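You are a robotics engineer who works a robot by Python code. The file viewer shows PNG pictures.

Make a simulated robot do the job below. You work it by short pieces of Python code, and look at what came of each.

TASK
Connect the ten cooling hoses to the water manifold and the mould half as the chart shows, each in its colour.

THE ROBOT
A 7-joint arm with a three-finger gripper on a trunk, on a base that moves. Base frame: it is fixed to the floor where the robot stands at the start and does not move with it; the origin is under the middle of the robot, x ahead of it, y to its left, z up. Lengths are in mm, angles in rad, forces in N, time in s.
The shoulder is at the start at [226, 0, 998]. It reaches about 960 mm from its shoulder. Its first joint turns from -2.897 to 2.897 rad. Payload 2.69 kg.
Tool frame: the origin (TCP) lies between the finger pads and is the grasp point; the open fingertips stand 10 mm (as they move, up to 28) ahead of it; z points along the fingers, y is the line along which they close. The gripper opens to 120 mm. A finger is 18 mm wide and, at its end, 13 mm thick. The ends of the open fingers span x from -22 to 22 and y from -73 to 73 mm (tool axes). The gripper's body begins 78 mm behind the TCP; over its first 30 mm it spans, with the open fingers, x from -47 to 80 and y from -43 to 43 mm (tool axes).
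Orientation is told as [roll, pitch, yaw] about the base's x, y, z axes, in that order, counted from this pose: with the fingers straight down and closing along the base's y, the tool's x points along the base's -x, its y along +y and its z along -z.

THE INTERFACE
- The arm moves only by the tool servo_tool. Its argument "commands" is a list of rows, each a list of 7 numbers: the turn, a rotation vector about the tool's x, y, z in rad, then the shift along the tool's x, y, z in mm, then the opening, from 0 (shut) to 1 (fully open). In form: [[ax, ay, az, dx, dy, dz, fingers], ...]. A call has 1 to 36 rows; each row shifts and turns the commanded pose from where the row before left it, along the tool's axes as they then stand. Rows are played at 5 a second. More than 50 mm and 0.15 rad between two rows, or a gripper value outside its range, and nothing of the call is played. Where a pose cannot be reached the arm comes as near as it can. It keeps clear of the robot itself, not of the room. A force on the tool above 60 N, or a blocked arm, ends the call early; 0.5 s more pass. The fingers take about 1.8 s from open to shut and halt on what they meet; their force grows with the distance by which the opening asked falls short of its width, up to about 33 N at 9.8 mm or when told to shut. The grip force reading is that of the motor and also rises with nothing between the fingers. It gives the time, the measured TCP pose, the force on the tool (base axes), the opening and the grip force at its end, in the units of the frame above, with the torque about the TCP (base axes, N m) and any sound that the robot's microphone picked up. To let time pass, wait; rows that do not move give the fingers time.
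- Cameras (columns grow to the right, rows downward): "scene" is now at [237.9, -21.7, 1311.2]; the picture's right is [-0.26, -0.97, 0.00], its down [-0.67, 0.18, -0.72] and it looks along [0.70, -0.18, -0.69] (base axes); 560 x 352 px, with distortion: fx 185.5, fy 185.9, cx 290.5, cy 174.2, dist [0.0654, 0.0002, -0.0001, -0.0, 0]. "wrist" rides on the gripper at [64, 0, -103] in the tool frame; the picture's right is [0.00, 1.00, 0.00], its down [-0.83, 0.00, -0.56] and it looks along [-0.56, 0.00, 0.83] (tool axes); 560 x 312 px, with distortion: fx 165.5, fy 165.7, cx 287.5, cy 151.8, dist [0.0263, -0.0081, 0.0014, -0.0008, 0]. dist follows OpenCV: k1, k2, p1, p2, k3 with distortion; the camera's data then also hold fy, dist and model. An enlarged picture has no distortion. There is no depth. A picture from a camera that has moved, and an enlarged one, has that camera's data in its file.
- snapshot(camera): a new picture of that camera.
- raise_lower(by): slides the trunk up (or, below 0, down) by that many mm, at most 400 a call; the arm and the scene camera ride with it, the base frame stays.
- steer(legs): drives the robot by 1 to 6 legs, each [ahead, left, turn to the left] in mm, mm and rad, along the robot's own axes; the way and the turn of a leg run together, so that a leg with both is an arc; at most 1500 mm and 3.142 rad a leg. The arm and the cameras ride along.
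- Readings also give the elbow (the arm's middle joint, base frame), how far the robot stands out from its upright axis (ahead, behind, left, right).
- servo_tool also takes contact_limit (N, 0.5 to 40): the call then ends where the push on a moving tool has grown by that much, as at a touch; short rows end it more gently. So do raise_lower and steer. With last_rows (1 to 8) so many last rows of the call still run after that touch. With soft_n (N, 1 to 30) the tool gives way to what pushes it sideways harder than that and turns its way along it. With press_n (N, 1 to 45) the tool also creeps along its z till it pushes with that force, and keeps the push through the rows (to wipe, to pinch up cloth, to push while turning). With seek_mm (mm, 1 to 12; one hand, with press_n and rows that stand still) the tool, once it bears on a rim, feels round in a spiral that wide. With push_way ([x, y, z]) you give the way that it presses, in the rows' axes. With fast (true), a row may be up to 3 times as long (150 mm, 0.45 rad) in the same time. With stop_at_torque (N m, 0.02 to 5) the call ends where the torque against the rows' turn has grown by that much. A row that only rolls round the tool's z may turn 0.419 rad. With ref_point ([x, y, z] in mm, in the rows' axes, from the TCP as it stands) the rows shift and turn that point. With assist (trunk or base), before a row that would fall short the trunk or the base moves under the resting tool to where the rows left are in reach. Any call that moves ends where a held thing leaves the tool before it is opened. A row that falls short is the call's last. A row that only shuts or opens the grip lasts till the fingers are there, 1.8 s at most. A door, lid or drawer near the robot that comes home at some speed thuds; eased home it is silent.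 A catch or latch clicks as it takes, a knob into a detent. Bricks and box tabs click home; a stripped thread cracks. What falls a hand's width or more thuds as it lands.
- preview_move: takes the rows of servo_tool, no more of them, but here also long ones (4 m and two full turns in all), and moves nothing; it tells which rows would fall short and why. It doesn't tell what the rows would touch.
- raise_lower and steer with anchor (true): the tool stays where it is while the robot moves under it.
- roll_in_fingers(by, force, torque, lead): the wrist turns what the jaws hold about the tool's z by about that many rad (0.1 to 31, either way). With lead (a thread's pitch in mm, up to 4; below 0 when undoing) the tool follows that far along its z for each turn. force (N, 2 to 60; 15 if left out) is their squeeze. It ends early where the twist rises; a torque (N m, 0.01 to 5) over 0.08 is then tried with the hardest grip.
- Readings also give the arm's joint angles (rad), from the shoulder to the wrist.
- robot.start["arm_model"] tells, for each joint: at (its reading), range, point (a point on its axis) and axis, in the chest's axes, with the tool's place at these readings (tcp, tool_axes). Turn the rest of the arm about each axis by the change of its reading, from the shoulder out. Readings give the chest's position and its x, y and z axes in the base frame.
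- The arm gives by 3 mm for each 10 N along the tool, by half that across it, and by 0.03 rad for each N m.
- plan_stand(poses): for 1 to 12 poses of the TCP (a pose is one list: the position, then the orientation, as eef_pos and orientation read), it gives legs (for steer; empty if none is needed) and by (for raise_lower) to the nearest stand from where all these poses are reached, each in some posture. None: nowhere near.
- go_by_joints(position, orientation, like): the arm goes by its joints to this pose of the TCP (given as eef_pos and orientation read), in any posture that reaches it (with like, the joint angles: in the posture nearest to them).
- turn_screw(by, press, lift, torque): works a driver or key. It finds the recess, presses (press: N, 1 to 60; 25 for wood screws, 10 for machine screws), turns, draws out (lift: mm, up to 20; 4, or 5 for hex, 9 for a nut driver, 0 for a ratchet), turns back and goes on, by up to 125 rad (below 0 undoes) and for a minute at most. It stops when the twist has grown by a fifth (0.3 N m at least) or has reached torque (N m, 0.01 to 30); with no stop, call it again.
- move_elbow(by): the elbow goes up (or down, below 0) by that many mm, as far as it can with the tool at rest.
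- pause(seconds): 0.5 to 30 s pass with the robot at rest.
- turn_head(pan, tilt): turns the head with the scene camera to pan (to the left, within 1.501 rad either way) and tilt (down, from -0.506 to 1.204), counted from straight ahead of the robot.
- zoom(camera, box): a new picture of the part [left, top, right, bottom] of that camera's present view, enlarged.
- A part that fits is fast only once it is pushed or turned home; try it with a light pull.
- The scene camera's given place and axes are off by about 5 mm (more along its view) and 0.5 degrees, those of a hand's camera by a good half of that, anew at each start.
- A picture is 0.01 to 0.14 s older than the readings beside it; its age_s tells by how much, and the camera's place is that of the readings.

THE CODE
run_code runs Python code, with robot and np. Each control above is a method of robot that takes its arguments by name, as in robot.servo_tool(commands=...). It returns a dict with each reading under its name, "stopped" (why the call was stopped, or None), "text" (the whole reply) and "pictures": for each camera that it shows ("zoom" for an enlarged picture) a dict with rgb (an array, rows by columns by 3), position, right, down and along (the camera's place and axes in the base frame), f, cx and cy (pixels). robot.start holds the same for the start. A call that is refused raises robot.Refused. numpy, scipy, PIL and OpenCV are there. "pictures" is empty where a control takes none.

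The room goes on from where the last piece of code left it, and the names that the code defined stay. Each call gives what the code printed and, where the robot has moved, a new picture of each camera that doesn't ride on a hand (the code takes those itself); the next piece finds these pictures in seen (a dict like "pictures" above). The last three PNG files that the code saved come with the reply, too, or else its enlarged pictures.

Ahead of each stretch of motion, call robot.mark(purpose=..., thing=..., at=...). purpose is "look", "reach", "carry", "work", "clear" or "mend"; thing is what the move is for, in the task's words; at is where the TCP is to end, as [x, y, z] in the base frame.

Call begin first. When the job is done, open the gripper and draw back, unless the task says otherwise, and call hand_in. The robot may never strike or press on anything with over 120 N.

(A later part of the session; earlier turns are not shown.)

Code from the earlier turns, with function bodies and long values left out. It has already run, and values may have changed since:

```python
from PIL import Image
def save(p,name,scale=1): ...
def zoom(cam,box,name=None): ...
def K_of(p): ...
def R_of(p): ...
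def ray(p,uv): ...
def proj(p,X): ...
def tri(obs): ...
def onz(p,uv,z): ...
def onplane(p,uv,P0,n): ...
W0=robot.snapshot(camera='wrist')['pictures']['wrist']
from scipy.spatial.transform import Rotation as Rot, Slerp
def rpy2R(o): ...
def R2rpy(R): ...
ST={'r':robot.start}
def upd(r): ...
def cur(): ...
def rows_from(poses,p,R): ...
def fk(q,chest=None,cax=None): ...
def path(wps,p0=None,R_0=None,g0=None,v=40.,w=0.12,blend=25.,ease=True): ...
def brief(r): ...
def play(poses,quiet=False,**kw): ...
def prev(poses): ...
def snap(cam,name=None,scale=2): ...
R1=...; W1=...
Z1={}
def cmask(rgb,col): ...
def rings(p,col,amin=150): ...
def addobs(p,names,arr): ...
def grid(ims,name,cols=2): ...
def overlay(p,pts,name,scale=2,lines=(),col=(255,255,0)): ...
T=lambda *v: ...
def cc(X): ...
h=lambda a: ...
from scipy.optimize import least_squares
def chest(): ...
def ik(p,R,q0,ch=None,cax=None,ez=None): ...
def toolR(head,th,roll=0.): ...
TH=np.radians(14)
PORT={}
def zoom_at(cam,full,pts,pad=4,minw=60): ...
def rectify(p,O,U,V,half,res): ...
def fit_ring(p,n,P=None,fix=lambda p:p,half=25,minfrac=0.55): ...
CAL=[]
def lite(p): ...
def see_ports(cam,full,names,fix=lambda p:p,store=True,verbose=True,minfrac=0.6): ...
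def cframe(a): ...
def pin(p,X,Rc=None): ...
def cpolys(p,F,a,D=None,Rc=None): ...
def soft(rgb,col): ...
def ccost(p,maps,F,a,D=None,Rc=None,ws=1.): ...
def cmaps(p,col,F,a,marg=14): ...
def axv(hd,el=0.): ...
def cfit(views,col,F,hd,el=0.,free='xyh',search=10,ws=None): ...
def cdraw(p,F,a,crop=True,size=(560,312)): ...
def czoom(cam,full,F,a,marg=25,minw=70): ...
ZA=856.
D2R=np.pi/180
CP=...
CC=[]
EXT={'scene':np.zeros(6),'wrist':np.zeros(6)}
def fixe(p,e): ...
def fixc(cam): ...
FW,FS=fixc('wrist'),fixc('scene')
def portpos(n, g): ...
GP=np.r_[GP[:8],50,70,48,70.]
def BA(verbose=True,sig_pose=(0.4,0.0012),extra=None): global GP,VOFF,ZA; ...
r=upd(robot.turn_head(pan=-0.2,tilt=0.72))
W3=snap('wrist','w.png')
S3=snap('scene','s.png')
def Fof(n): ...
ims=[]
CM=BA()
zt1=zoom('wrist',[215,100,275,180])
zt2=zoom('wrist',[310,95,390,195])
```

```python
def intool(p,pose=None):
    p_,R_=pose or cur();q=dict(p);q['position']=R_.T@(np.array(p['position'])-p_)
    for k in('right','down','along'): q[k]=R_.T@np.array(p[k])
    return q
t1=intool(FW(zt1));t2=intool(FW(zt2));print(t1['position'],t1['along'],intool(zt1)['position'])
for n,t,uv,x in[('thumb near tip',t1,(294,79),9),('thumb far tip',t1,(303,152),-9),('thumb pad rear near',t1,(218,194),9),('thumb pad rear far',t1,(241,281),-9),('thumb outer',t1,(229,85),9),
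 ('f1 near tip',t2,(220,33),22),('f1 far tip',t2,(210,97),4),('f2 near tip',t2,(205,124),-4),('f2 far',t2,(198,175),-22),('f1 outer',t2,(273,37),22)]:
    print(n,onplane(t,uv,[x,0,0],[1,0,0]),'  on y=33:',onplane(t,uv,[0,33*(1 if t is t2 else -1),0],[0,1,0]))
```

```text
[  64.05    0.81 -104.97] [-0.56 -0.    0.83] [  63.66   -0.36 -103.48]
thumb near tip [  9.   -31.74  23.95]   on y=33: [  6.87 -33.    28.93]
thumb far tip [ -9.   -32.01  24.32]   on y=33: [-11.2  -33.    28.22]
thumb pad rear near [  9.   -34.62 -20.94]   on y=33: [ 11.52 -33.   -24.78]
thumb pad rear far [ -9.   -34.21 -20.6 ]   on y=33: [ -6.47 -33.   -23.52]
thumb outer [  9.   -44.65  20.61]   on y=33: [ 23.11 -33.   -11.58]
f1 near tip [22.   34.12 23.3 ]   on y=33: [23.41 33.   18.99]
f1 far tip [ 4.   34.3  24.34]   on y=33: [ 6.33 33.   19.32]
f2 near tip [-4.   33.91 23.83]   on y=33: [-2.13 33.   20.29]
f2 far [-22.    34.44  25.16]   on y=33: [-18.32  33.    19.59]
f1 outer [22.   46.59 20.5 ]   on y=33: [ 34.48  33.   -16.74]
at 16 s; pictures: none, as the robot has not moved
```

```python
tt=intool(FW(zt1));XMID=R_of(tt).T@(np.array([0,1.15,24.])-tt['position']);YOFF=intool(zt1)['position'][1]
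def extra(x): return [(x[6]+Rot.from_rotvec(x[9:12]).apply(XMID)[0]+YOFF*0.5)/0.3]
CM=BA(extra=extra)
zf=FW(czoom('wrist',FW(W3),Fof('blue1R'),axv(-90*D2R),marg=15,minw=50))
F,hd,el,c=cfit([zf],'blue',Fof('blue1R'),-89*D2R,search=0);print(F,hd/D2R)
TIP=28.
def grasp_pose(F,hd,th=TH,s=23.,roll=0.):
    R=toolR(hd,th,roll);zg=TIP-(9.6-22*np.sin(th))/np.cos(th)
    return np.array(F)-s*axv(hd)-zg*R[:,2],R
gp,gR=grasp_pose(F,hd);print(gp)
robot.mark(purpose='reach',thing='blue hose, right coupling',at=list(map(float,gp)))
r=play(path([(gp+[0,0,45],gR,0.32),(gp+[0,0,6],gR,0.32,20)],g0=0.55))
p_,R_=cur();print('err',p_-gp)
r=play([(gp+[0,0,6-1.5*k],gR,0.32) for k in range(1,9)],contact_limit=3)
p_,R_=cur();print('err',p_-gp)
W4=snap('wrist','w.png');z=czoom('wrist',FW(W4),F,axv(hd),marg=5);save(z,'z1.png',2)
```

```text
scene [ 0.13  2.3  -7.26 -3.56  5.2   7.42] +- [0.96 2.37 2.03 1.51 1.5  1.38]
wrist [ 0.35  1.48 -1.92 -0.33 -4.06 -4.51] +- [0.41 2.23 1.55 1.48 1.78 1.26]
grid [ 937.08   64.06  905.26   -0.87  937.06 -266.28  905.12   -0.81   50.04   70.21   48.1    70.27] 
  +- [1.22 1.06 2.68 2.91 0.67 0.85 2.68 2.42 0.12 0.19 0.08 0.17] ZA 858.8 2.63
res ports 0.08 0.22 coupl 0.15 0.43 pose rms [0.09 0.2  0.11 0.61 0.33 0.23]
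[ 883.07 -467.68  858.8 ] -88.6832675161746
[ 882.41 -438.98  881.69]
time_s=17.1 | eef_pos=[882.8, -437.0, 887.6] | orientation=[-0.001, -0.241, -1.549] | wrist_force=[-0.2, -0.1, 0.1] | torque=[-0.02, 0.03, 0.0] | gripper_width=38.0 | grasp_force=0.1 | joint angles=[1.234, 1.616, -1.4, 1.18, 1.306, -1.724, 1.457] | elbow=[530.0, -328.3, 1054.6]
   > joints allow a turn about the tool's z of: [1.571, -4.363]
err [0.39 1.98 5.91]
time_s=18.8 | eef_pos=[881.6, -440.7, 883.2] | orientation=[-0.001, -0.247, -1.549] | wrist_force=[0.2, 0.0, 0.9] | torque=[0.01, -0.01, -0.03] | gripper_width=38.0 | grasp_force=0.1 | joint angles=[1.236, 1.609, -1.403, 1.182, 1.292, -1.719, 1.456] | elbow=[528.9, -330.5, 1052.4]
   > joints allow a turn about the tool's z of: [1.571, -4.363]
   > stopped in row 6: the force on the tool changed by as much as was asked; the commanded pose now lies on the row's line, as far along as the tool got
STOPPED stopped in row 6: the force on the tool changed by as much as was asked; the commanded pose now lies on the row's line, as far along as the tool got
err [-0.81 -1.72  1.51]
at 19 s; pictures: scene, w.png, z1.png
```

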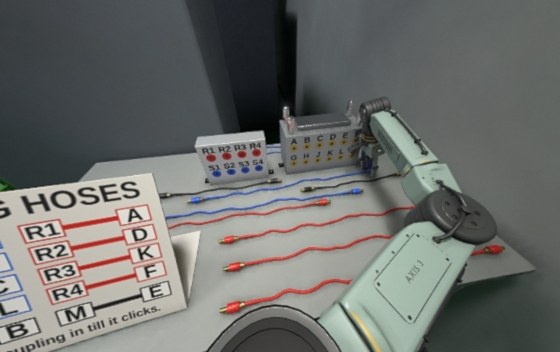

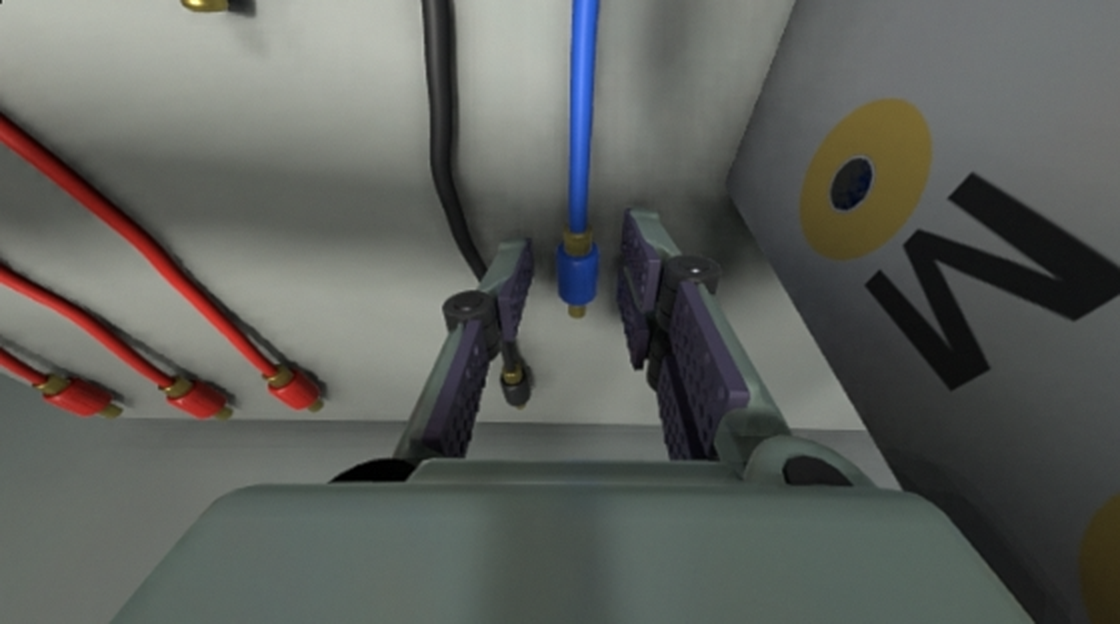

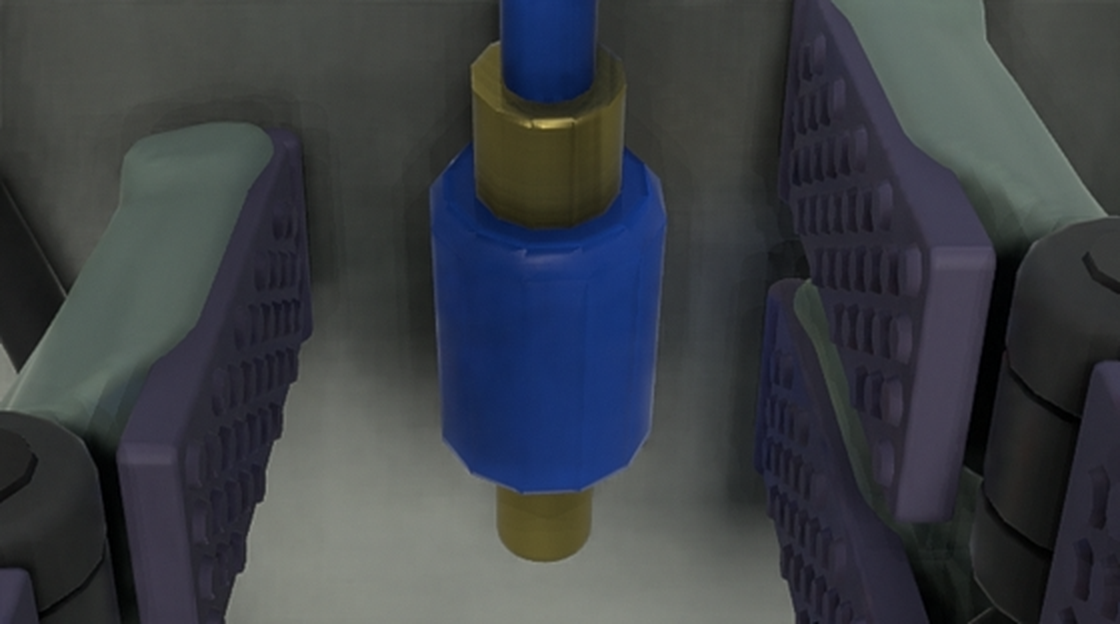

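```python
see_ports('wrist',W4,['M'],fix=FW)
z4=z;zf=FW(z4);F4,hd4,el,c=cfit([zf],'blue',F,hd,search=0);print(F4,hd4/D2R,c)
CC.append(('wrist',lite(z4),'blue1R',proj(zf,F4-12*axv(hd4))))
ims=[cdraw(zf,F4,axv(hd4))]
for n in['red3R','red2R']:
    z=czoom('wrist',FW(W4),Fof(n),axv(-90*D2R),marg=5,minw=50);zf2=FW(z)
    F2,h2,e2,c=cfit([zf2],'red',Fof(n),-90*D2R,search=4);print(n,F2,(F2-Fof(n))[:2],h2/D2R);CC.append(('wrist',lite(z),n,proj(zf2,F2-12*axv(h2))));ims.append(cdraw(zf2,F2,axv(h2)))
ex0=extra
def extra(x): return ex0(x)+[(x[24]-860.3)/0.7]
CM=BA(extra=extra)
zf=FW(z4);F4,hd4,el,c=cfit([zf],'blue',Fof('blue1R'),hd,search=0);print(F4,hd4/D2R,c)
p_,R_=cur();print('F in tool',R_.T@(F4-p_))
t1=intool(zf)
for n,uv,x in[('thumb near tip',(301,137),9),('thumb far tip',(312,335),-9),('f1 far tip',(779,230),4),('f2 near tip',(770,287),-4),('f2 far',(757,465),-22)]:
    print(n,onplane(t1,h(uv),[x,0,0],[1,0,0]))
grid(ims,'z1.png')
```

```text
wrist M d [ 1.16 -0.29] r 15.06 seen 1.0
[ 882.92 -466.53  858.8 ] -88.66243772576881 -713.0444336180352
red3R [ 690.4  -582.32  858.8 ] [-1.07  0.59] -90.30124017045084
red2R [ 612.23 -599.19  858.8 ] [-1.68  0.46] -90.4076855184693
scene [ 0.02  1.16 -8.18 -3.78  5.19  7.46] +- [0.96 1.26 1.25 1.48 1.43 1.28]
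wrist [ 0.33  2.81 -2.59  0.35 -3.88 -4.41] +- [0.41 0.85 0.66 1.42 1.58 1.16]
grid [ 937.1    64.19  906.53   -0.95  937.11 -266.19  906.32   -1.05   50.04   70.23   48.11   70.31] 
  +- [1.18 0.99 0.92 2.78 0.64 0.76 0.87 2.27 0.11 0.18 0.08 0.16] ZA 860.2 0.69
res ports 0.08 0.21 coupl 0.16 0.47 pose rms [0.1  0.23 0.25 0.5  0.38 0.24]
[ 883.   -466.85  860.2 ] -88.59603419103004 -708.1147068808918
F in tool [-19.76   0.85  28.7 ]
thumb near tip [  9.   -18.48  23.99]
thumb far tip [ -9.   -18.82  24.65]
f1 far tip [ 4.   18.68 18.52]
f2 near tip [-4.   19.24 24.44]
f2 far [-22.   19.6  25.2]
at 19 s; pictures: z1.png
```

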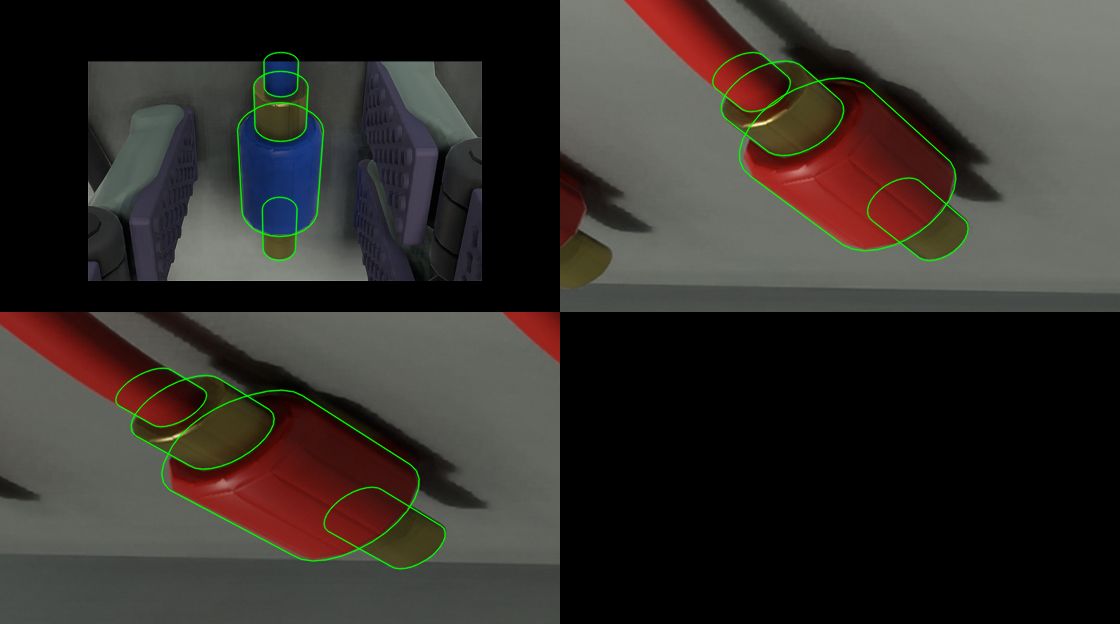

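```python
S4=snap('scene');z=czoom('scene',FS(S4),F4,axv(hd4),marg=5,minw=30)
zf=FS(z);T=lambda *v:p_+R_@np.array(v,float)
overlay(zf,[('F',F4),('t',T(9,-19,27.3)),('t',T(-9,-19,27.3)),('f',T(22,19,27.3)),('f',T(-22,19,27.3)),('f',T(4,19,27.3)),('f',T(-4,19,27.3))],'z1.png')
z=zoom('wrist',[295,90,345,135]);save(z,'z2.png',2);z5=z
```

```text
at 19 s; pictures: z1.png, z2.png
```

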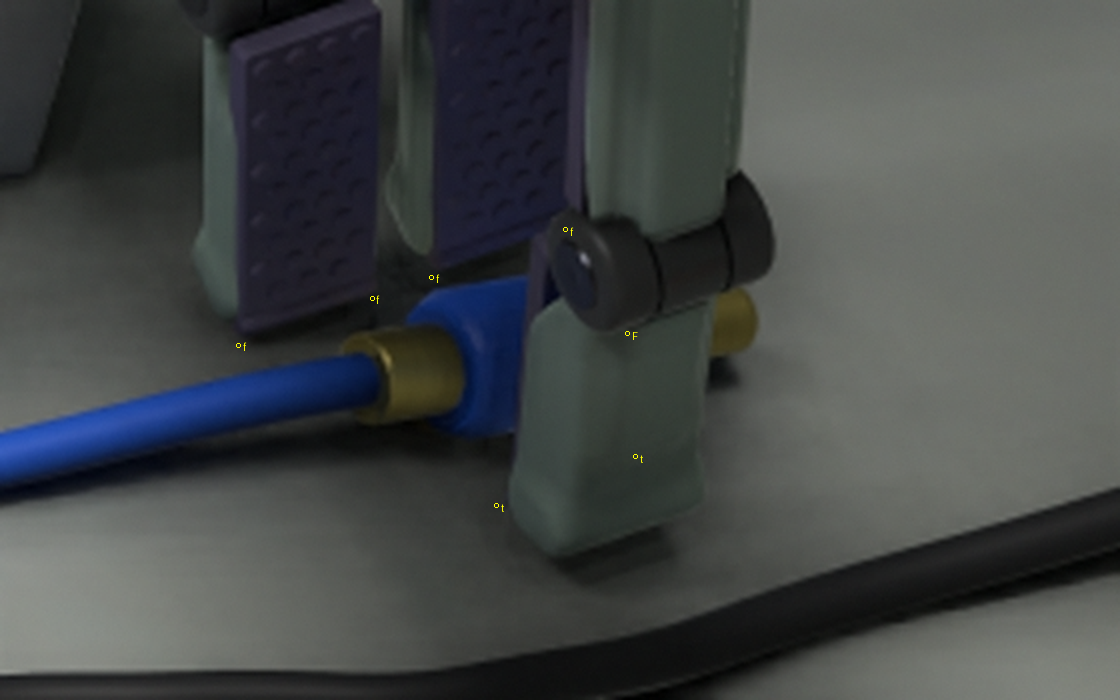

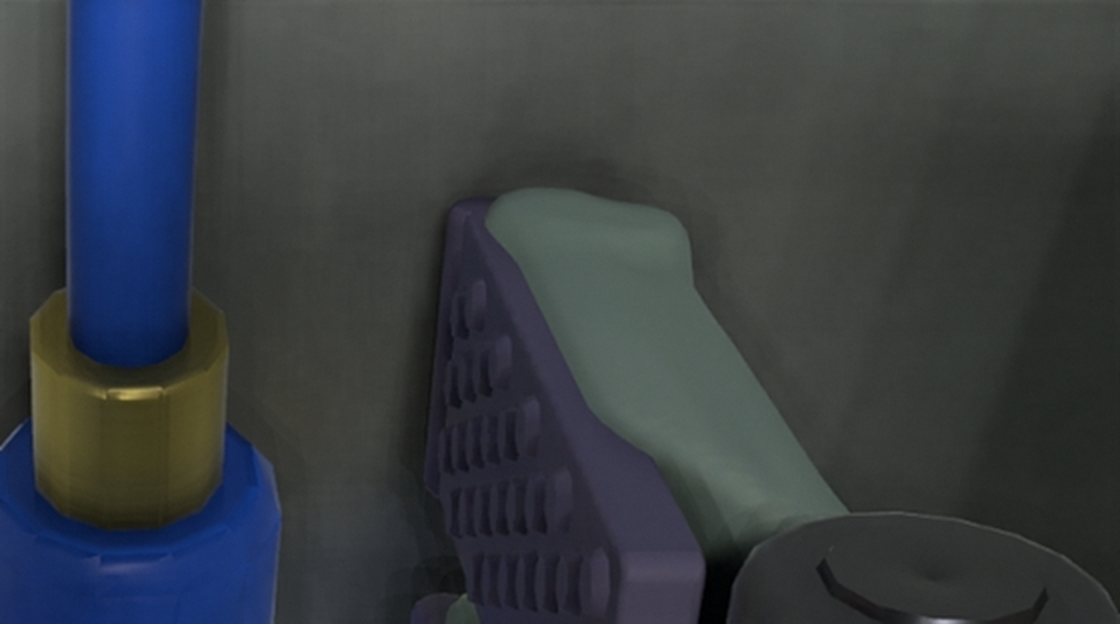

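```python
r=robot.snapshot(camera='wrist');print(r['text'])
for W,rr in[(W0,robot.start),(W1,R1),(W4,ST['r'])]:
    t=intool(W,(np.array(rr['eef_pos']),rpy2R(rr['orientation'])));print(t['position'],np.round(t['along']*1000,1),np.round(t['right']*1000,1))
p_,R_=cur()
robot.mark(purpose='reach',thing='blue hose, right coupling',at=list(map(float,p_-2.2*axv(hd4))))
p2=p_-2.2*axv(hd4)+[0.5,0,0.2]
r=play([(p2,R_,0.27),(p2,R_,0.2),(p2,R_,0.0)])
W5=snap('wrist');z=czoom('wrist',FW(W5),F4,axv(hd4),marg=5);save(z,'z1.png',2);z6=z
S4=snap('scene');z=czoom('scene',FS(S4),F4,axv(hd4),marg=5,minw=30);save(z,'z2.png',2)
```

```text
taken
[  64.1    -0.37 -103.14] [-556.1    4.9  831. ] [   5.3 1000.    -2.4]
[  64.43   -2.28 -105.83] [-555.7    3.   831.4] [   5.2 1000.    -0. ]
[  64.98   -0.08 -103.12] [-555.3    1.4  831.6] [   4.6 1000.     1.3]
time_s=20.3 | eef_pos=[881.6, -439.1, 882.8] | orientation=[-0.001, -0.247, -1.549] | wrist_force=[0.3, 0.3, 0.9] | torque=[0.02, 0.01, 0.01] | gripper_width=18.8 | grasp_force=32.5 | joint angles=[1.234, 1.609, -1.403, 1.187, 1.292, -1.721, 1.461] | elbow=[528.9, -330.5, 1052.4]
   > mean force: [-0.05, 0.21, 0.25]
   > joints allow a turn about the tool's z of: [1.571, -4.363]
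at 20 s; pictures: scene, z1.png, z2.png
```

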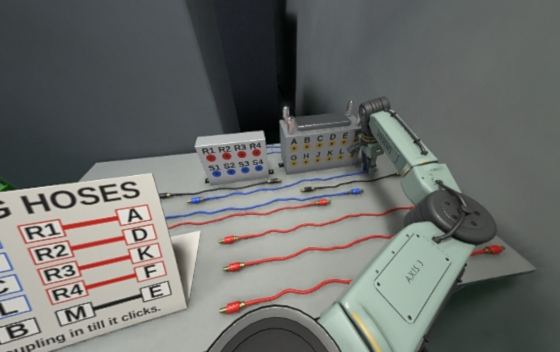

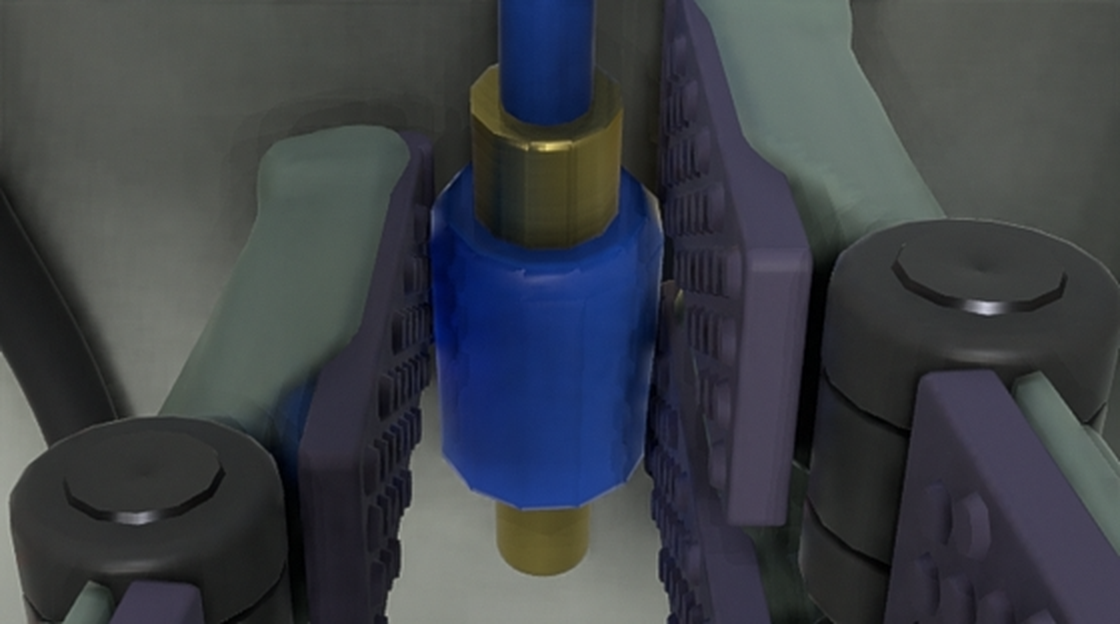

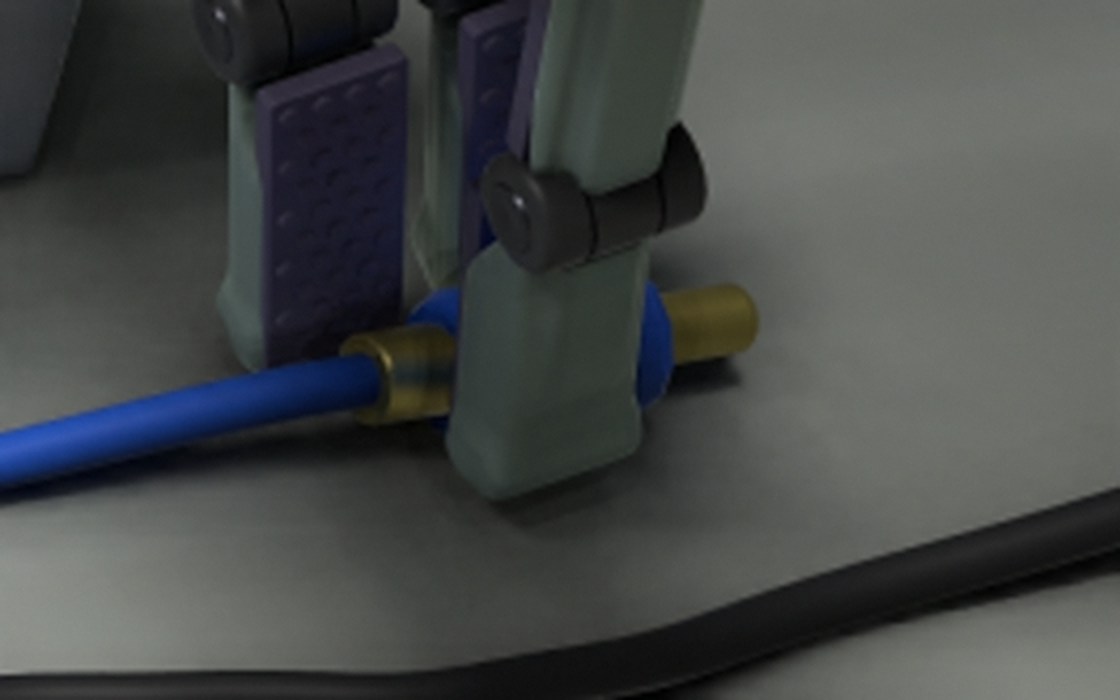

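```python
def camT(p): return np.array(p['position'],float),R_of(p)
ms=[]
for W,(pp,oo) in[(W0,(robot.start['eef_pos'],robot.start['orientation'])),(W3,([875.8,-441.0,982.8],[-0.002,-0.249,-1.568])),(Z1['w_mould'],([581.5,-328.9,1048.5],[0.0,-0.443,0.001])),(snap('wrist'),(ST['r']['eef_pos'],ST['r']['orientation']))]:
    Rr=rpy2R(oo);c,Rc=camT(W);ms.append((Rr.T@(c-np.array(pp)),Rr.T@Rc));print(ms[-1][0],Rot.from_matrix(ms[-1][1]).as_rotvec()*1000)
MT=np.median([m[0] for m in ms],0);MR=Rot.from_matrix([m[1] for m in ms]).mean().as_matrix()
def toolof(W):
    c,Rc=camT(W);R=Rc@MR.T;return c-R@MT,R
def settle():
    W=snap('wrist')
    for i in range(8):
        W2=snap('wrist');d=np.linalg.norm(W2['position']-W['position']);W=W2
        if d<0.12 and i>0: break
    return W
def look():
    W=settle();ST['pose']=toolof(W);return W
W5=look();p_,R_=ST['pose'];print(p_,R2rpy(R_))
z=czoom('wrist',FW(W5),F4,axv(hd4),marg=5);zf=FW(z);F5,hd5,el,c=cfit([zf],'blue',F4,hd4,search=0);print(F5,hd5/D2R,c)
HOLD=dict(col='blue',F=R_.T@(F5-p_),a=R_.T@axv(hd5),up=R_.T@np.array([0,0,1.]));print(HOLD)
def hold_pose(F,hd,el=0.,roll=0.):
    a,u,v=cframe(axv(hd,el));Wm=np.array([a,u,v]).T@Rot.from_euler('x',roll).as_matrix()
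    at=HOLD['a'];ut=np.cross(HOLD['up'],at);ut/=np.linalg.norm(ut);Tm=np.array([at,ut,np.cross(at,ut)]).T
    R=Wm@Tm.T;return np.array(F,float)-R@HOLD['F'],R
def HP(F,hd,v=None,g=0.,el=0.):
    p,R=hold_pose(F,hd*D2R,el*D2R);return (p,R,g) if v is None else (p,R,g,v)
def play(poses,quiet=False,**kw):
    p,R=ST['cmd'];rows=rows_from(poses,p,R);r=None
    for i in range(0,len(rows),36):
        r=upd(robot.servo_tool(commands=rows[i:i+36],**kw))
        if r.get('stopped'): break
    ST['g']=poses[-1][2]
    if r.get('stopped') or any(k in kw for k in('press_n','soft_n')):
        pm,Rm=cur();P=[p]+[q[0] for q in poses];Rs=[R]+[q[1] for q in poses];best=None
        for i in range(len(P)-1):
            d=P[i+1]-P[i];t=np.clip((pm-P[i])@d/max(d@d,1e-9),0,1);e=np.linalg.norm(P[i]+t*d-pm)
            if best is None or e<best[0]: best=(e,P[i]+t*d,Slerp([0,1],Rot.from_matrix([Rs[i],Rs[i+1]]))(t).as_matrix())
        ST['cmd']=(best[1],best[2]) if best[0]<4 else (pm,Rm)
    else: ST['cmd']=(np.array(poses[-1][0],float),poses[-1][1])
    if not quiet: brief(r)
    return r
def go(wps,check=True,v=40.,w=0.13,**kw):
    ps=path(wps,*ST['cmd'],v=v,w=w)
    if check:
        k=int(np.ceil(len(ps)/36));t=robot.preview_move(commands=rows_from(ps[::-1][::k][::-1],*ST['cmd']))['text']
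        if 'every row is in reach' not in t: print(t);raise RuntimeError('not in reach')
    return play(ps,**kw)
ST['cmd']=ST['pose'];ST['g']=0.
P=PORT['L'];pre=P-[30,0,0]
robot.mark(purpose='carry',thing='blue hose coupling to mould port L',at=list(map(float,HP(pre,0)[0])))
r=go([HP(F5+[-2,0,28],hd5/D2R,20),HP([868,-400,912],-45),HP(pre-[22,0,0],0),HP(pre,0,15)])
W6=look();save(W6,'w.png',2);print('err',ST['pose'][0]-ST['cmd'][0],Rot.from_matrix(ST['pose'][1]@ST['cmd'][1].T).as_rotvec()*1000)
z7=zoom_at('wrist',FW(W6),[P+[0,20,20],P+[0,-20,-20],P+[-70,15,0],P+[-70,-15,0]]);save(z7,'z1.png',2)
```

```text
[  64.1    -0.37 -103.14] [-464.71 -458.66 1516.58]
[  63.56   -0.06 -103.87] [-463.01 -459.57 1518.83]
[  64.1   -2.6 -105.9] [-463.24 -457.69 1516.81]
[  64.64    0.11 -103.24] [-462.17 -463.09 1517.61]
[ 881.58 -438.78  882.49] [-0.   -0.25 -1.55]
[ 882.53 -467.71  860.2 ] -88.76680893096008 -624.734436963172
{'col': 'blue', 'F': array([-22.58,   0.44,  28.71]), 'a': array([-0.97,  0.  ,  0.25]), 'up': array([-0.25, -0.  , -0.97])}
time_s=23.8 | eef_pos=[879.6, -337.3, 929.3] | orientation=[-0.004, -0.248, 0.004] | wrist_force=[0.7, 1.0, 0.5] | torque=[-0.01, 0.0, 0.01] | gripper_width=18.8 | grasp_force=32.7 | joint angles=[1.384, 1.562, -1.25, 1.522, 1.513, -1.644, 0.122] | elbow=[476.3, -347.6, 1045.3]
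   > joints allow a turn about the tool's z of: [2.967, -2.967]
err [0.13 0.16 0.01] [ 0.33 -0.3   5.27]
at 24 s; pictures: scene, w.png, z1.png
```

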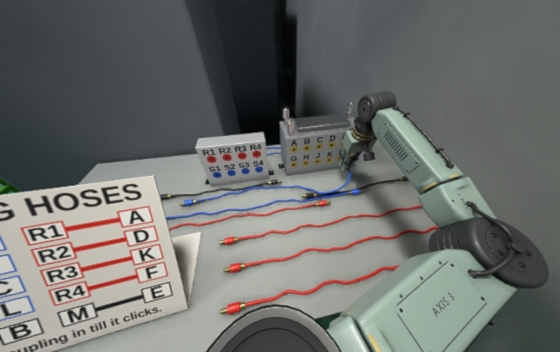

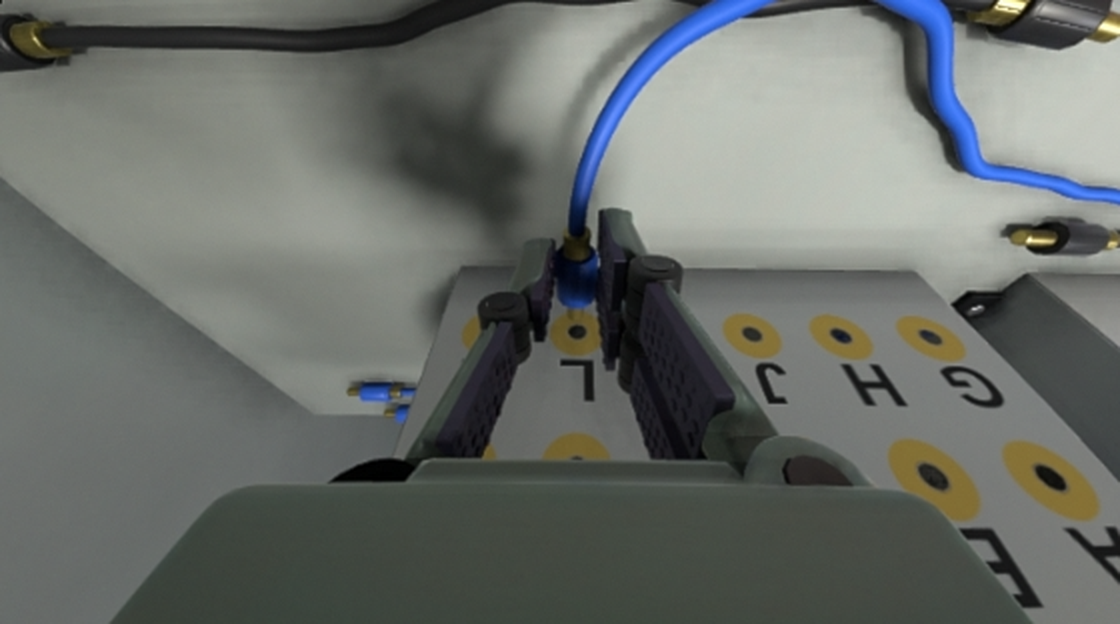

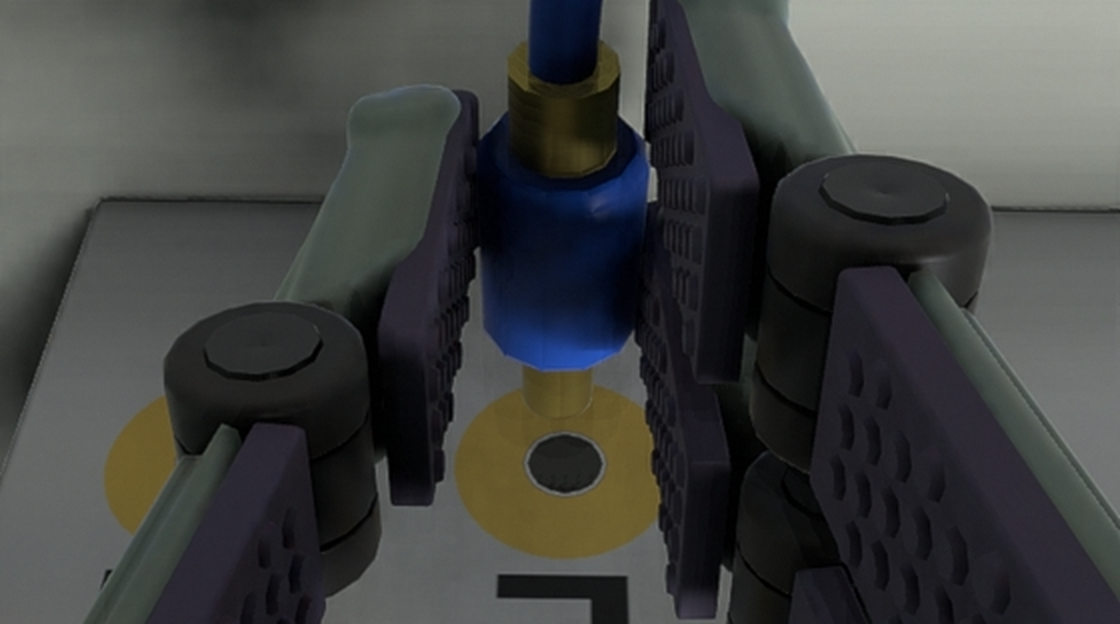

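```python
print('cmd',ST['cmd'][0],'eef',cur()[0],'cam',ST['pose'][0])
see_ports('wrist',W6,['L','J','H','G','B','A'],fix=FW,minfrac=0.5)
CM=BA(extra=extra)
o=see_ports('wrist',W6,['L'],fix=FW,minfrac=0.5,store=False)
p_,R_=ST['pose'];Fh=p_+R_@HOLD['F'];ah=R_@HOLD['a'];print('F now',Fh,ah*1000,'port',PORT['L'])
zf=FW(z7);ims=[cdraw(zf,Fh,ah)]
S5=snap('scene');zs=czoom('scene',FS(S5),Fh,ah,marg=15,minw=30);ims.append(cdraw(FS(zs),Fh,ah))
grid(ims,'z1.png')
zg=zoom_at('wrist',FW(W6),[PORT['B']+[0,a,b] for a in(-12,12) for b in (-12,12)],minw=40);im,X=rectify(FW(zg),PORT['B'],[0,-1,0],[0,0,-1],(10,10),0.04);Image.fromarray(im).save('z2.png')
```

```text
cmd [ 878.09 -338.67  928.61] eef [ 879.6 -337.3  929.3] cam [ 878.22 -338.52  928.61]
wrist L d [ 1.14 -0.05] r 14.99 seen 0.78
wrist J d [ 0.81 -0.06] r 15.03 seen 1.0
wrist H d [ 0.61 -0.08] r 15.02 seen 1.0
wrist G d [ 0.57 -0.12] r 15.05 seen 1.0
wrist B d [ 0.56 -0.38] r 14.97 seen 0.89
wrist A d [ 0.52 -0.39] r 15.02 seen 1.0
scene [-0.15  1.7  -8.71 -3.82  4.47  6.54] +- [0.94 1.21 1.18 1.45 1.33 1.1 ]
wrist [ 0.09  2.32 -3.   -0.02 -2.56 -4.98] +- [0.33 0.75 0.62 1.28 1.25 1.01]
grid [ 936.19   65.08  906.43    0.71  936.94 -265.41  906.07    0.26   50.04   70.24   48.13   70.32] 
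  +- [0.92 0.74 0.93 2.53 0.49 0.52 0.85 1.82 0.11 0.18 0.07 0.14] ZA 860.06 0.73
res ports 0.08 0.22 coupl 0.17 0.57 pose rms [0.17 0.21 0.24 0.46 0.46 0.22]
wrist L d [ 0.41 -0.23] r 15.03 seen 0.78
F now [ 907.17 -338.03  906.34] [999.99   5.27   0.3 ] port [ 936.96 -337.61  906.07]
at 24 s; pictures: z1.png, z2.png
```

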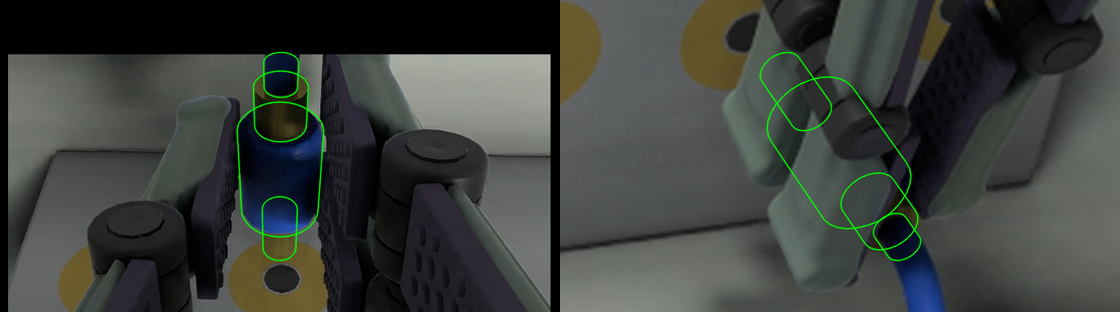

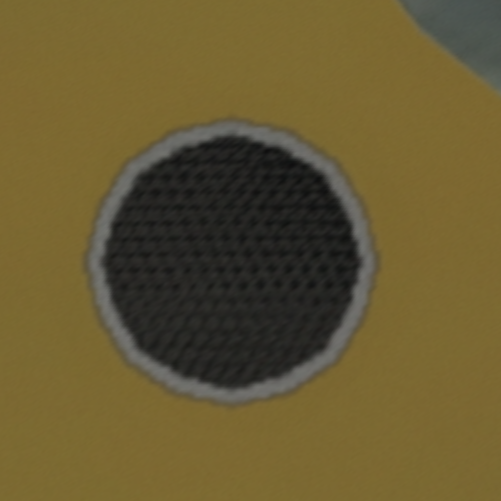

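```python
def set_hold(zg,pose,col,F,hd):
    zf=FW(zg);F=np.array([F[0],F[1],ZA]);F5,hd5,el,c=cfit([zf],col,F,hd,search=0);p_,R_=pose
    HOLD.update(col=col,F=R_.T@(F5-p_),a=R_.T@axv(hd5),up=R_.T@np.array([0,0,1.]));return F5,hd5,c
print(set_hold(z,toolof(W5),'blue',F5,hd5),HOLD)
def held(pose=None):
    p_,R_=pose or ST['pose'];return p_+R_@HOLD['F'],R_@HOLD['a']
Fh,ah=held();Pm=o['L'][3];print(Fh,ah*1000,Pm)
tip=Fh+16*ah;d=Pm-tip;print('to go',d)
pc,Rc=ST['cmd'];base=pc+[0,d[1],d[2]];xf=pc[0]+Pm[0]-Fh[0]   # cmd x with sleeve on the face
robot.mark(purpose='work',thing='push blue coupling into mould port L',at=[float(xf),float(base[1]),float(base[2])])
xs=[pc[0]+4,pc[0]+8,pc[0]+11]+list(np.arange(pc[0]+13,xf+0.1,2))
r=play([(np.array([x,base[1],base[2]]),Rc,0) for x in xs],contact_limit=6)
W7=look();Fh,ah=held();print('gap',Pm-Fh,'cmd gap',xf-ST['cmd'][0][0])
z8=zoom_at('wrist',FW(W7),[P+[0,20,20],P+[0,-20,-20],P+[-50,15,0],P+[-50,-15,0]]);grid([z8['rgb'],cdraw(FW(z8),Fh,ah)],'z1.png')
```

```text
(array([ 882.48, -467.26,  860.06]), np.float64(-1.5499059605820262), np.float64(-635.1638617682644)) {'col': 'blue', 'F': array([-22.11,   0.41,  28.75]), 'a': array([-0.97,  0.  ,  0.25]), 'up': array([-0.25, -0.  , -0.97])}
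[ 906.72 -338.07  906.19] [999.99   4.64   0.3 ] [ 936.96 -337.2   905.83]
to go [14.23  0.8  -0.37]
time_s=26.5 | eef_pos=[901.1, -337.2, 929.3] | orientation=[0.0, -0.248, 0.006] | wrist_force=[1.8, 0.5, -1.5] | torque=[0.02, 0.0, 0.04] | gripper_width=18.8 | grasp_force=32.7 | joint angles=[1.321, 1.567, -1.251, 1.442, 1.499, -1.641, 0.101] | elbow=[498.9, -340.8, 1046.5]
   > joints allow a turn about the tool's z of: [2.967, -2.967]
   > stopped in row 11: the force on the tool changed by as much as was asked; the commanded pose now lies on the row's line, as far along as the tool got
STOPPED stopped in row 11: the force on the tool changed by as much as was asked; the commanded pose now lies on the row's line, as far along as the tool got
gap [ 7.42 -0.45 -0.37] cmd gap 7.221091102399896
at 26 s; pictures: scene, z1.png
```

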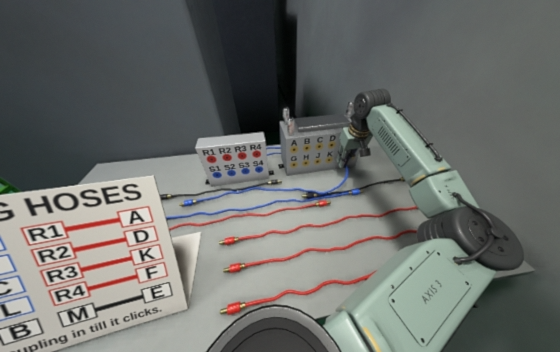

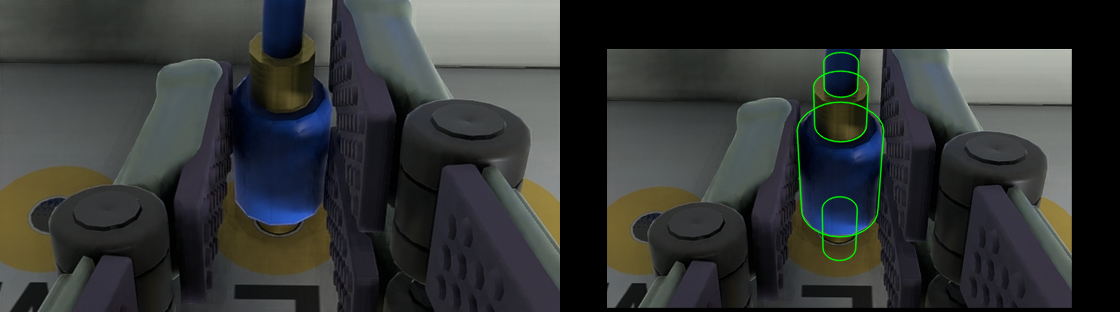

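```python
pc,Rc=ST['cmd']
xs=np.arange(pc[0]+1.5,xf+1.6,1.5)
r=play([(np.array([x,pc[1],pc[2]]),Rc,0) for x in xs]+[(np.array([xs[-1],pc[1],pc[2]]),Rc,0)]*2,contact_limit=30)
W7=look();Fh,ah=held();print('gap',Pm-Fh,'cmd gap',xf-ST['cmd'][0][0])
z8=zoom_at('wrist',FW(W7),[P+[0,20,20],P+[0,-20,-20],P+[-50,15,0],P+[-50,-15,0]]);grid([z8['rgb'],cdraw(FW(z8),Fh,ah)],'z1.png')
```

```text
time_s=28.0 | eef_pos=[905.0, -336.2, 928.8] | orientation=[0.001, -0.239, 0.011] | wrist_force=[-9.6, 2.6, -2.3] | torque=[0.08, 0.28, 0.11] | gripper_width=18.8 | grasp_force=33.1 | joint angles=[1.302, 1.569, -1.251, 1.414, 1.497, -1.648, 0.091] | elbow=[503.6, -337.4, 1047.9]
   > mean force: [-8.81, 3.28, -3.15]
   > joints allow a turn about the tool's z of: [2.967, -2.967]
gap [ 4.2  -0.18  0.28] cmd gap -0.27890889760010396
at 28 s; pictures: scene, z1.png
```

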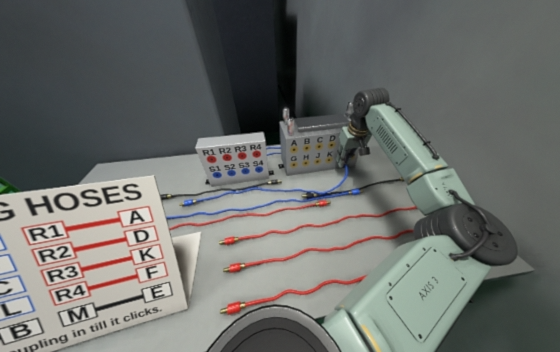

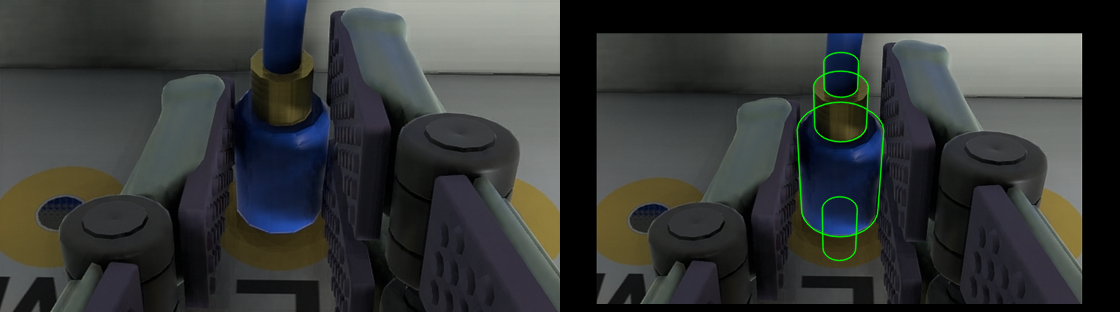

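```python
pc,Rc=ST['cmd']
ps=[(pc+np.array([1.5*k,0.25*k,-0.25*k]),Rc,0) for k in range(1,5)]
r=play(ps+[ps[-1]]*2,contact_limit=25)
W7=look();Fh,ah=held();print('gap',Pm-Fh,'cmd gap',xf-ST['cmd'][0][0])
z8=zoom_at('wrist',FW(W7),[P+[0,20,20],P+[0,-20,-20],P+[-50,15,0],P+[-50,-15,0]]);grid([z8['rgb'],cdraw(FW(z8),Fh,ah)],'z1.png')
```

```text
time_s=29.4 | eef_pos=[908.8, -337.5, 928.6] | orientation=[-0.001, -0.239, 0.007] | wrist_force=[-12.5, 0.0, -2.2] | torque=[-0.01, 0.28, 0.07] | gripper_width=18.8 | grasp_force=32.7 | joint angles=[1.29, 1.571, -1.253, 1.401, 1.492, -1.648, 0.093] | elbow=[509.3, -341.3, 1049.5]
   > mean force: [-11.97, 0.17, -1.13]
   > joints allow a turn about the tool's z of: [2.967, -2.967]
   > heard: snap
gap [-0.27 -0.34  0.91] cmd gap -6.278908897600104
at 29 s; pictures: scene, z1.png
```

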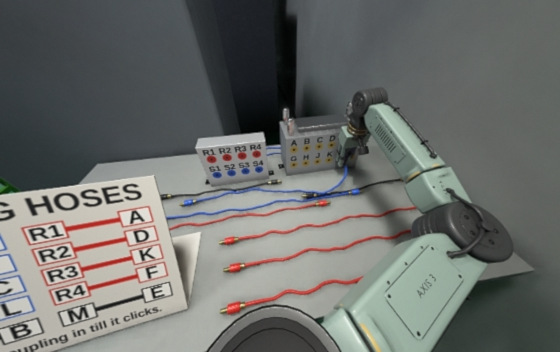

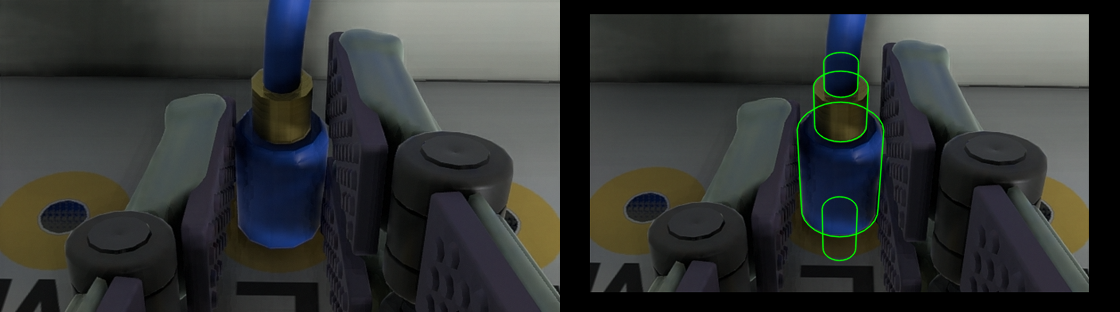

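```python
pc,Rc=ST['cmd']
robot.mark(purpose='work',thing='light pull on the coupling in port L',at=[float(xf-4),float(pc[1]),float(pc[2])])
ps=[(np.array([xf+dx,pc[1],pc[2]+0.5]),Rc,0) for dx in(2,-2,-4,-4,-4)]
r=play(ps)
W7=look();Fh,ah=held();print('gap',Pm-Fh,'cmd gap',xf-ST['cmd'][0][0])
z8=zoom_at('wrist',FW(W7),[P+[0,20,20],P+[0,-20,-20],P+[-50,15,0],P+[-50,-15,0]]);grid([z8['rgb'],cdraw(FW(z8),Pm,[1,0,0])],'z1.png')
S5=snap('scene','s.png')
```

```text
time_s=30.5 | eef_pos=[907.1, -336.4, 926.5] | orientation=[-0.005, -0.259, 0.002] | wrist_force=[10.1, -3.0, -2.6] | torque=[-0.06, -0.16, -0.15] | gripper_width=18.8 | grasp_force=33.1 | joint angles=[1.312, 1.56, -1.246, 1.438, 1.482, -1.632, 0.108] | elbow=[504.5, -340.7, 1044.2]
   > mean force: [10.18, -3.03, -2.05]
   > joints allow a turn about the tool's z of: [2.967, -2.967]
gap [ 1.44 -0.26  0.32] cmd gap 4.0
at 31 s; pictures: scene, z1.png, s.png
```

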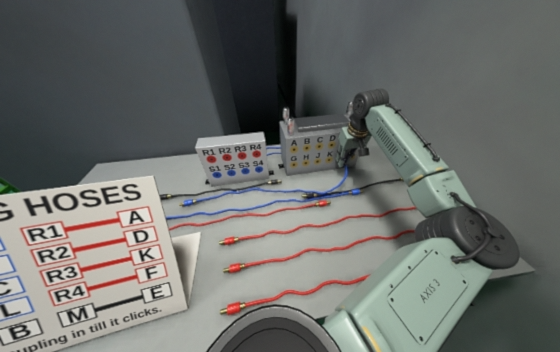

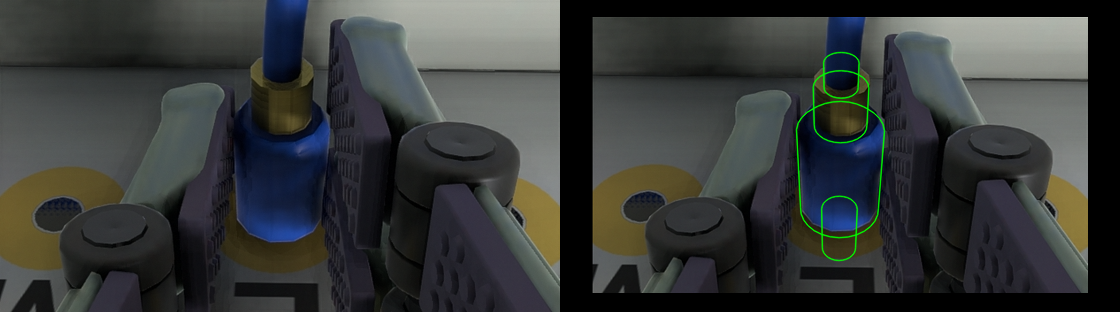

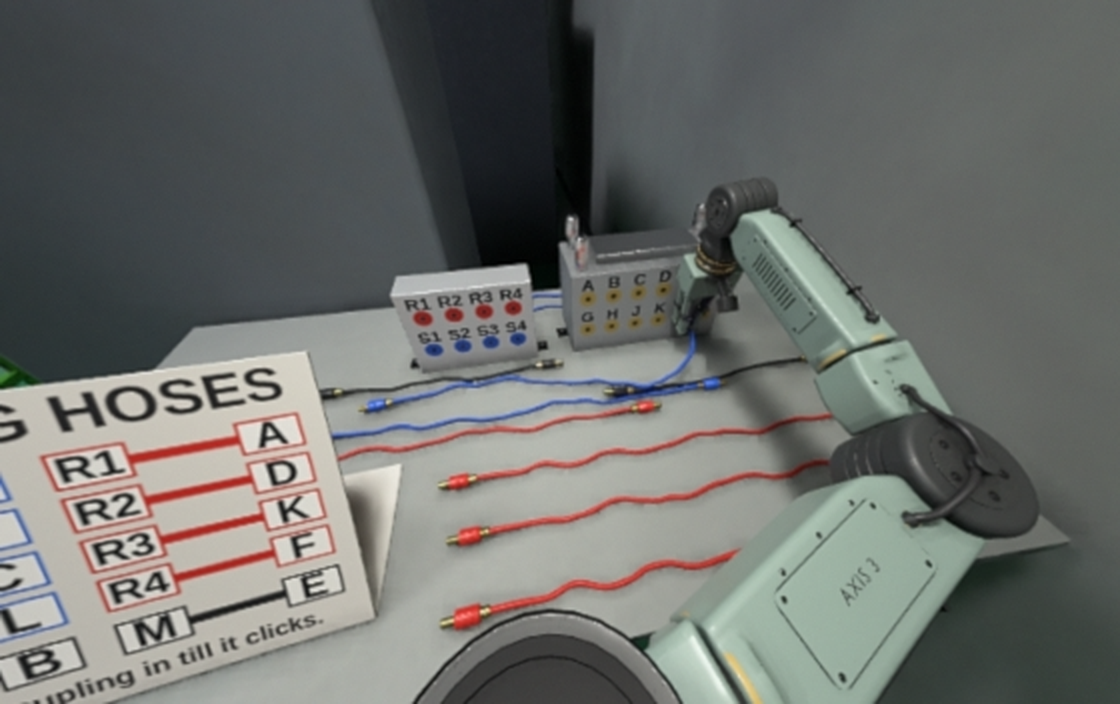

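```python
def locate(cam,full,col,F,hd,search=16,hds=(0,),marg=25,z=None):
    fx=fixc(cam);F=np.array([F[0],F[1],ZA if z is None else z]);zz=czoom(cam,fx(full),F,axv(hd*D2R),marg=marg,minw=40);zf=fx(zz)
    best=min((cfit([zf],col,F+12*(axv((hd+d)*D2R)-axv(hd*D2R)),(hd+d)*D2R,search=search) for d in hds),key=lambda t:t[3])
    return best[0],best[1]/D2R,best[3],cdraw(zf,best[0],axv(best[1])),zz
g=onz(FS(S5),h((372,406)),ZA);print(g)
F,hd,c,im,_=locate('scene',S5,'blue',g+[0,12,0],100);print(F,hd,c)
def above(F,hd,dz=45,g=0.32,th=None,v=None,roll=0.):
    gp,gR=grasp_pose(F,hd*D2R,TH if th is None else th,roll=roll);return (gp+[0,0,dz],gR,g) if v is None else (gp+[0,0,dz],gR,g,v)
def release(up=45,back=18,g=0.27):
    pc,Rc=ST['cmd'];p0=pc+[ST.get('relax',0),0,0]
    play([(p0,Rc,0.17),(p0-[1,0,0],Rc,g)],quiet=True)
    return [(p0+[-back*0.4,0,up*0.45],Rc,g,20),(p0+[-back,0,up],Rc,g)]
if c<-450:
    robot.mark(purpose='clear',thing='blue coupling in port L',at=list(map(float,ST['cmd'][0]+[-18,0,45])))
    ST['relax']=2.5;wp=release()
    tgt=above(F,hd)
    robot.mark(purpose='reach',thing='blue hose, other coupling',at=list(map(float,above(F,hd,0)[0])))
    r=go(wp+[([835,-120,975],toolR(35*D2R,TH),0.32),([835,150,955],toolR(hd*D2R*0.9,TH),0.32),tgt])
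    W=look();save(W,'w.png',2);print('err',ST['pose'][0]-ST['cmd'][0])
    F2,hd2,c,im2,zz=locate('wrist',W,'blue',F,hd,search=6,marg=10);print(F2,hd2,c)
    grid([im,im2],'z1.png')
else: grid([im],'z1.png')
```

```text
[866.68 246.24 860.06]
[863.92 249.92 860.06] 95.82391636992344 -803.7022290280552
time_s=35.9 | eef_pos=[863.9, 223.4, 928.2] | orientation=[-0.007, -0.244, 1.676] | wrist_force=[-0.3, 0.1, 0.5] | torque=[-0.01, 0.0, 0.0] | gripper_width=37.9 | grasp_force=0.2 | joint angles=[0.492, 1.583, -1.258, 1.681, 1.726, -1.656, -0.457] | elbow=[711.1, -139.6, 1047.4]
   > joints allow a turn about the tool's z of: [3.665, -2.443]
err [-3.3  -1.23 -0.5 ]
[864.   246.95 860.06] 95.96412764713469 -760.3024497542468
at 36 s; pictures: scene, w.png, z1.png
```

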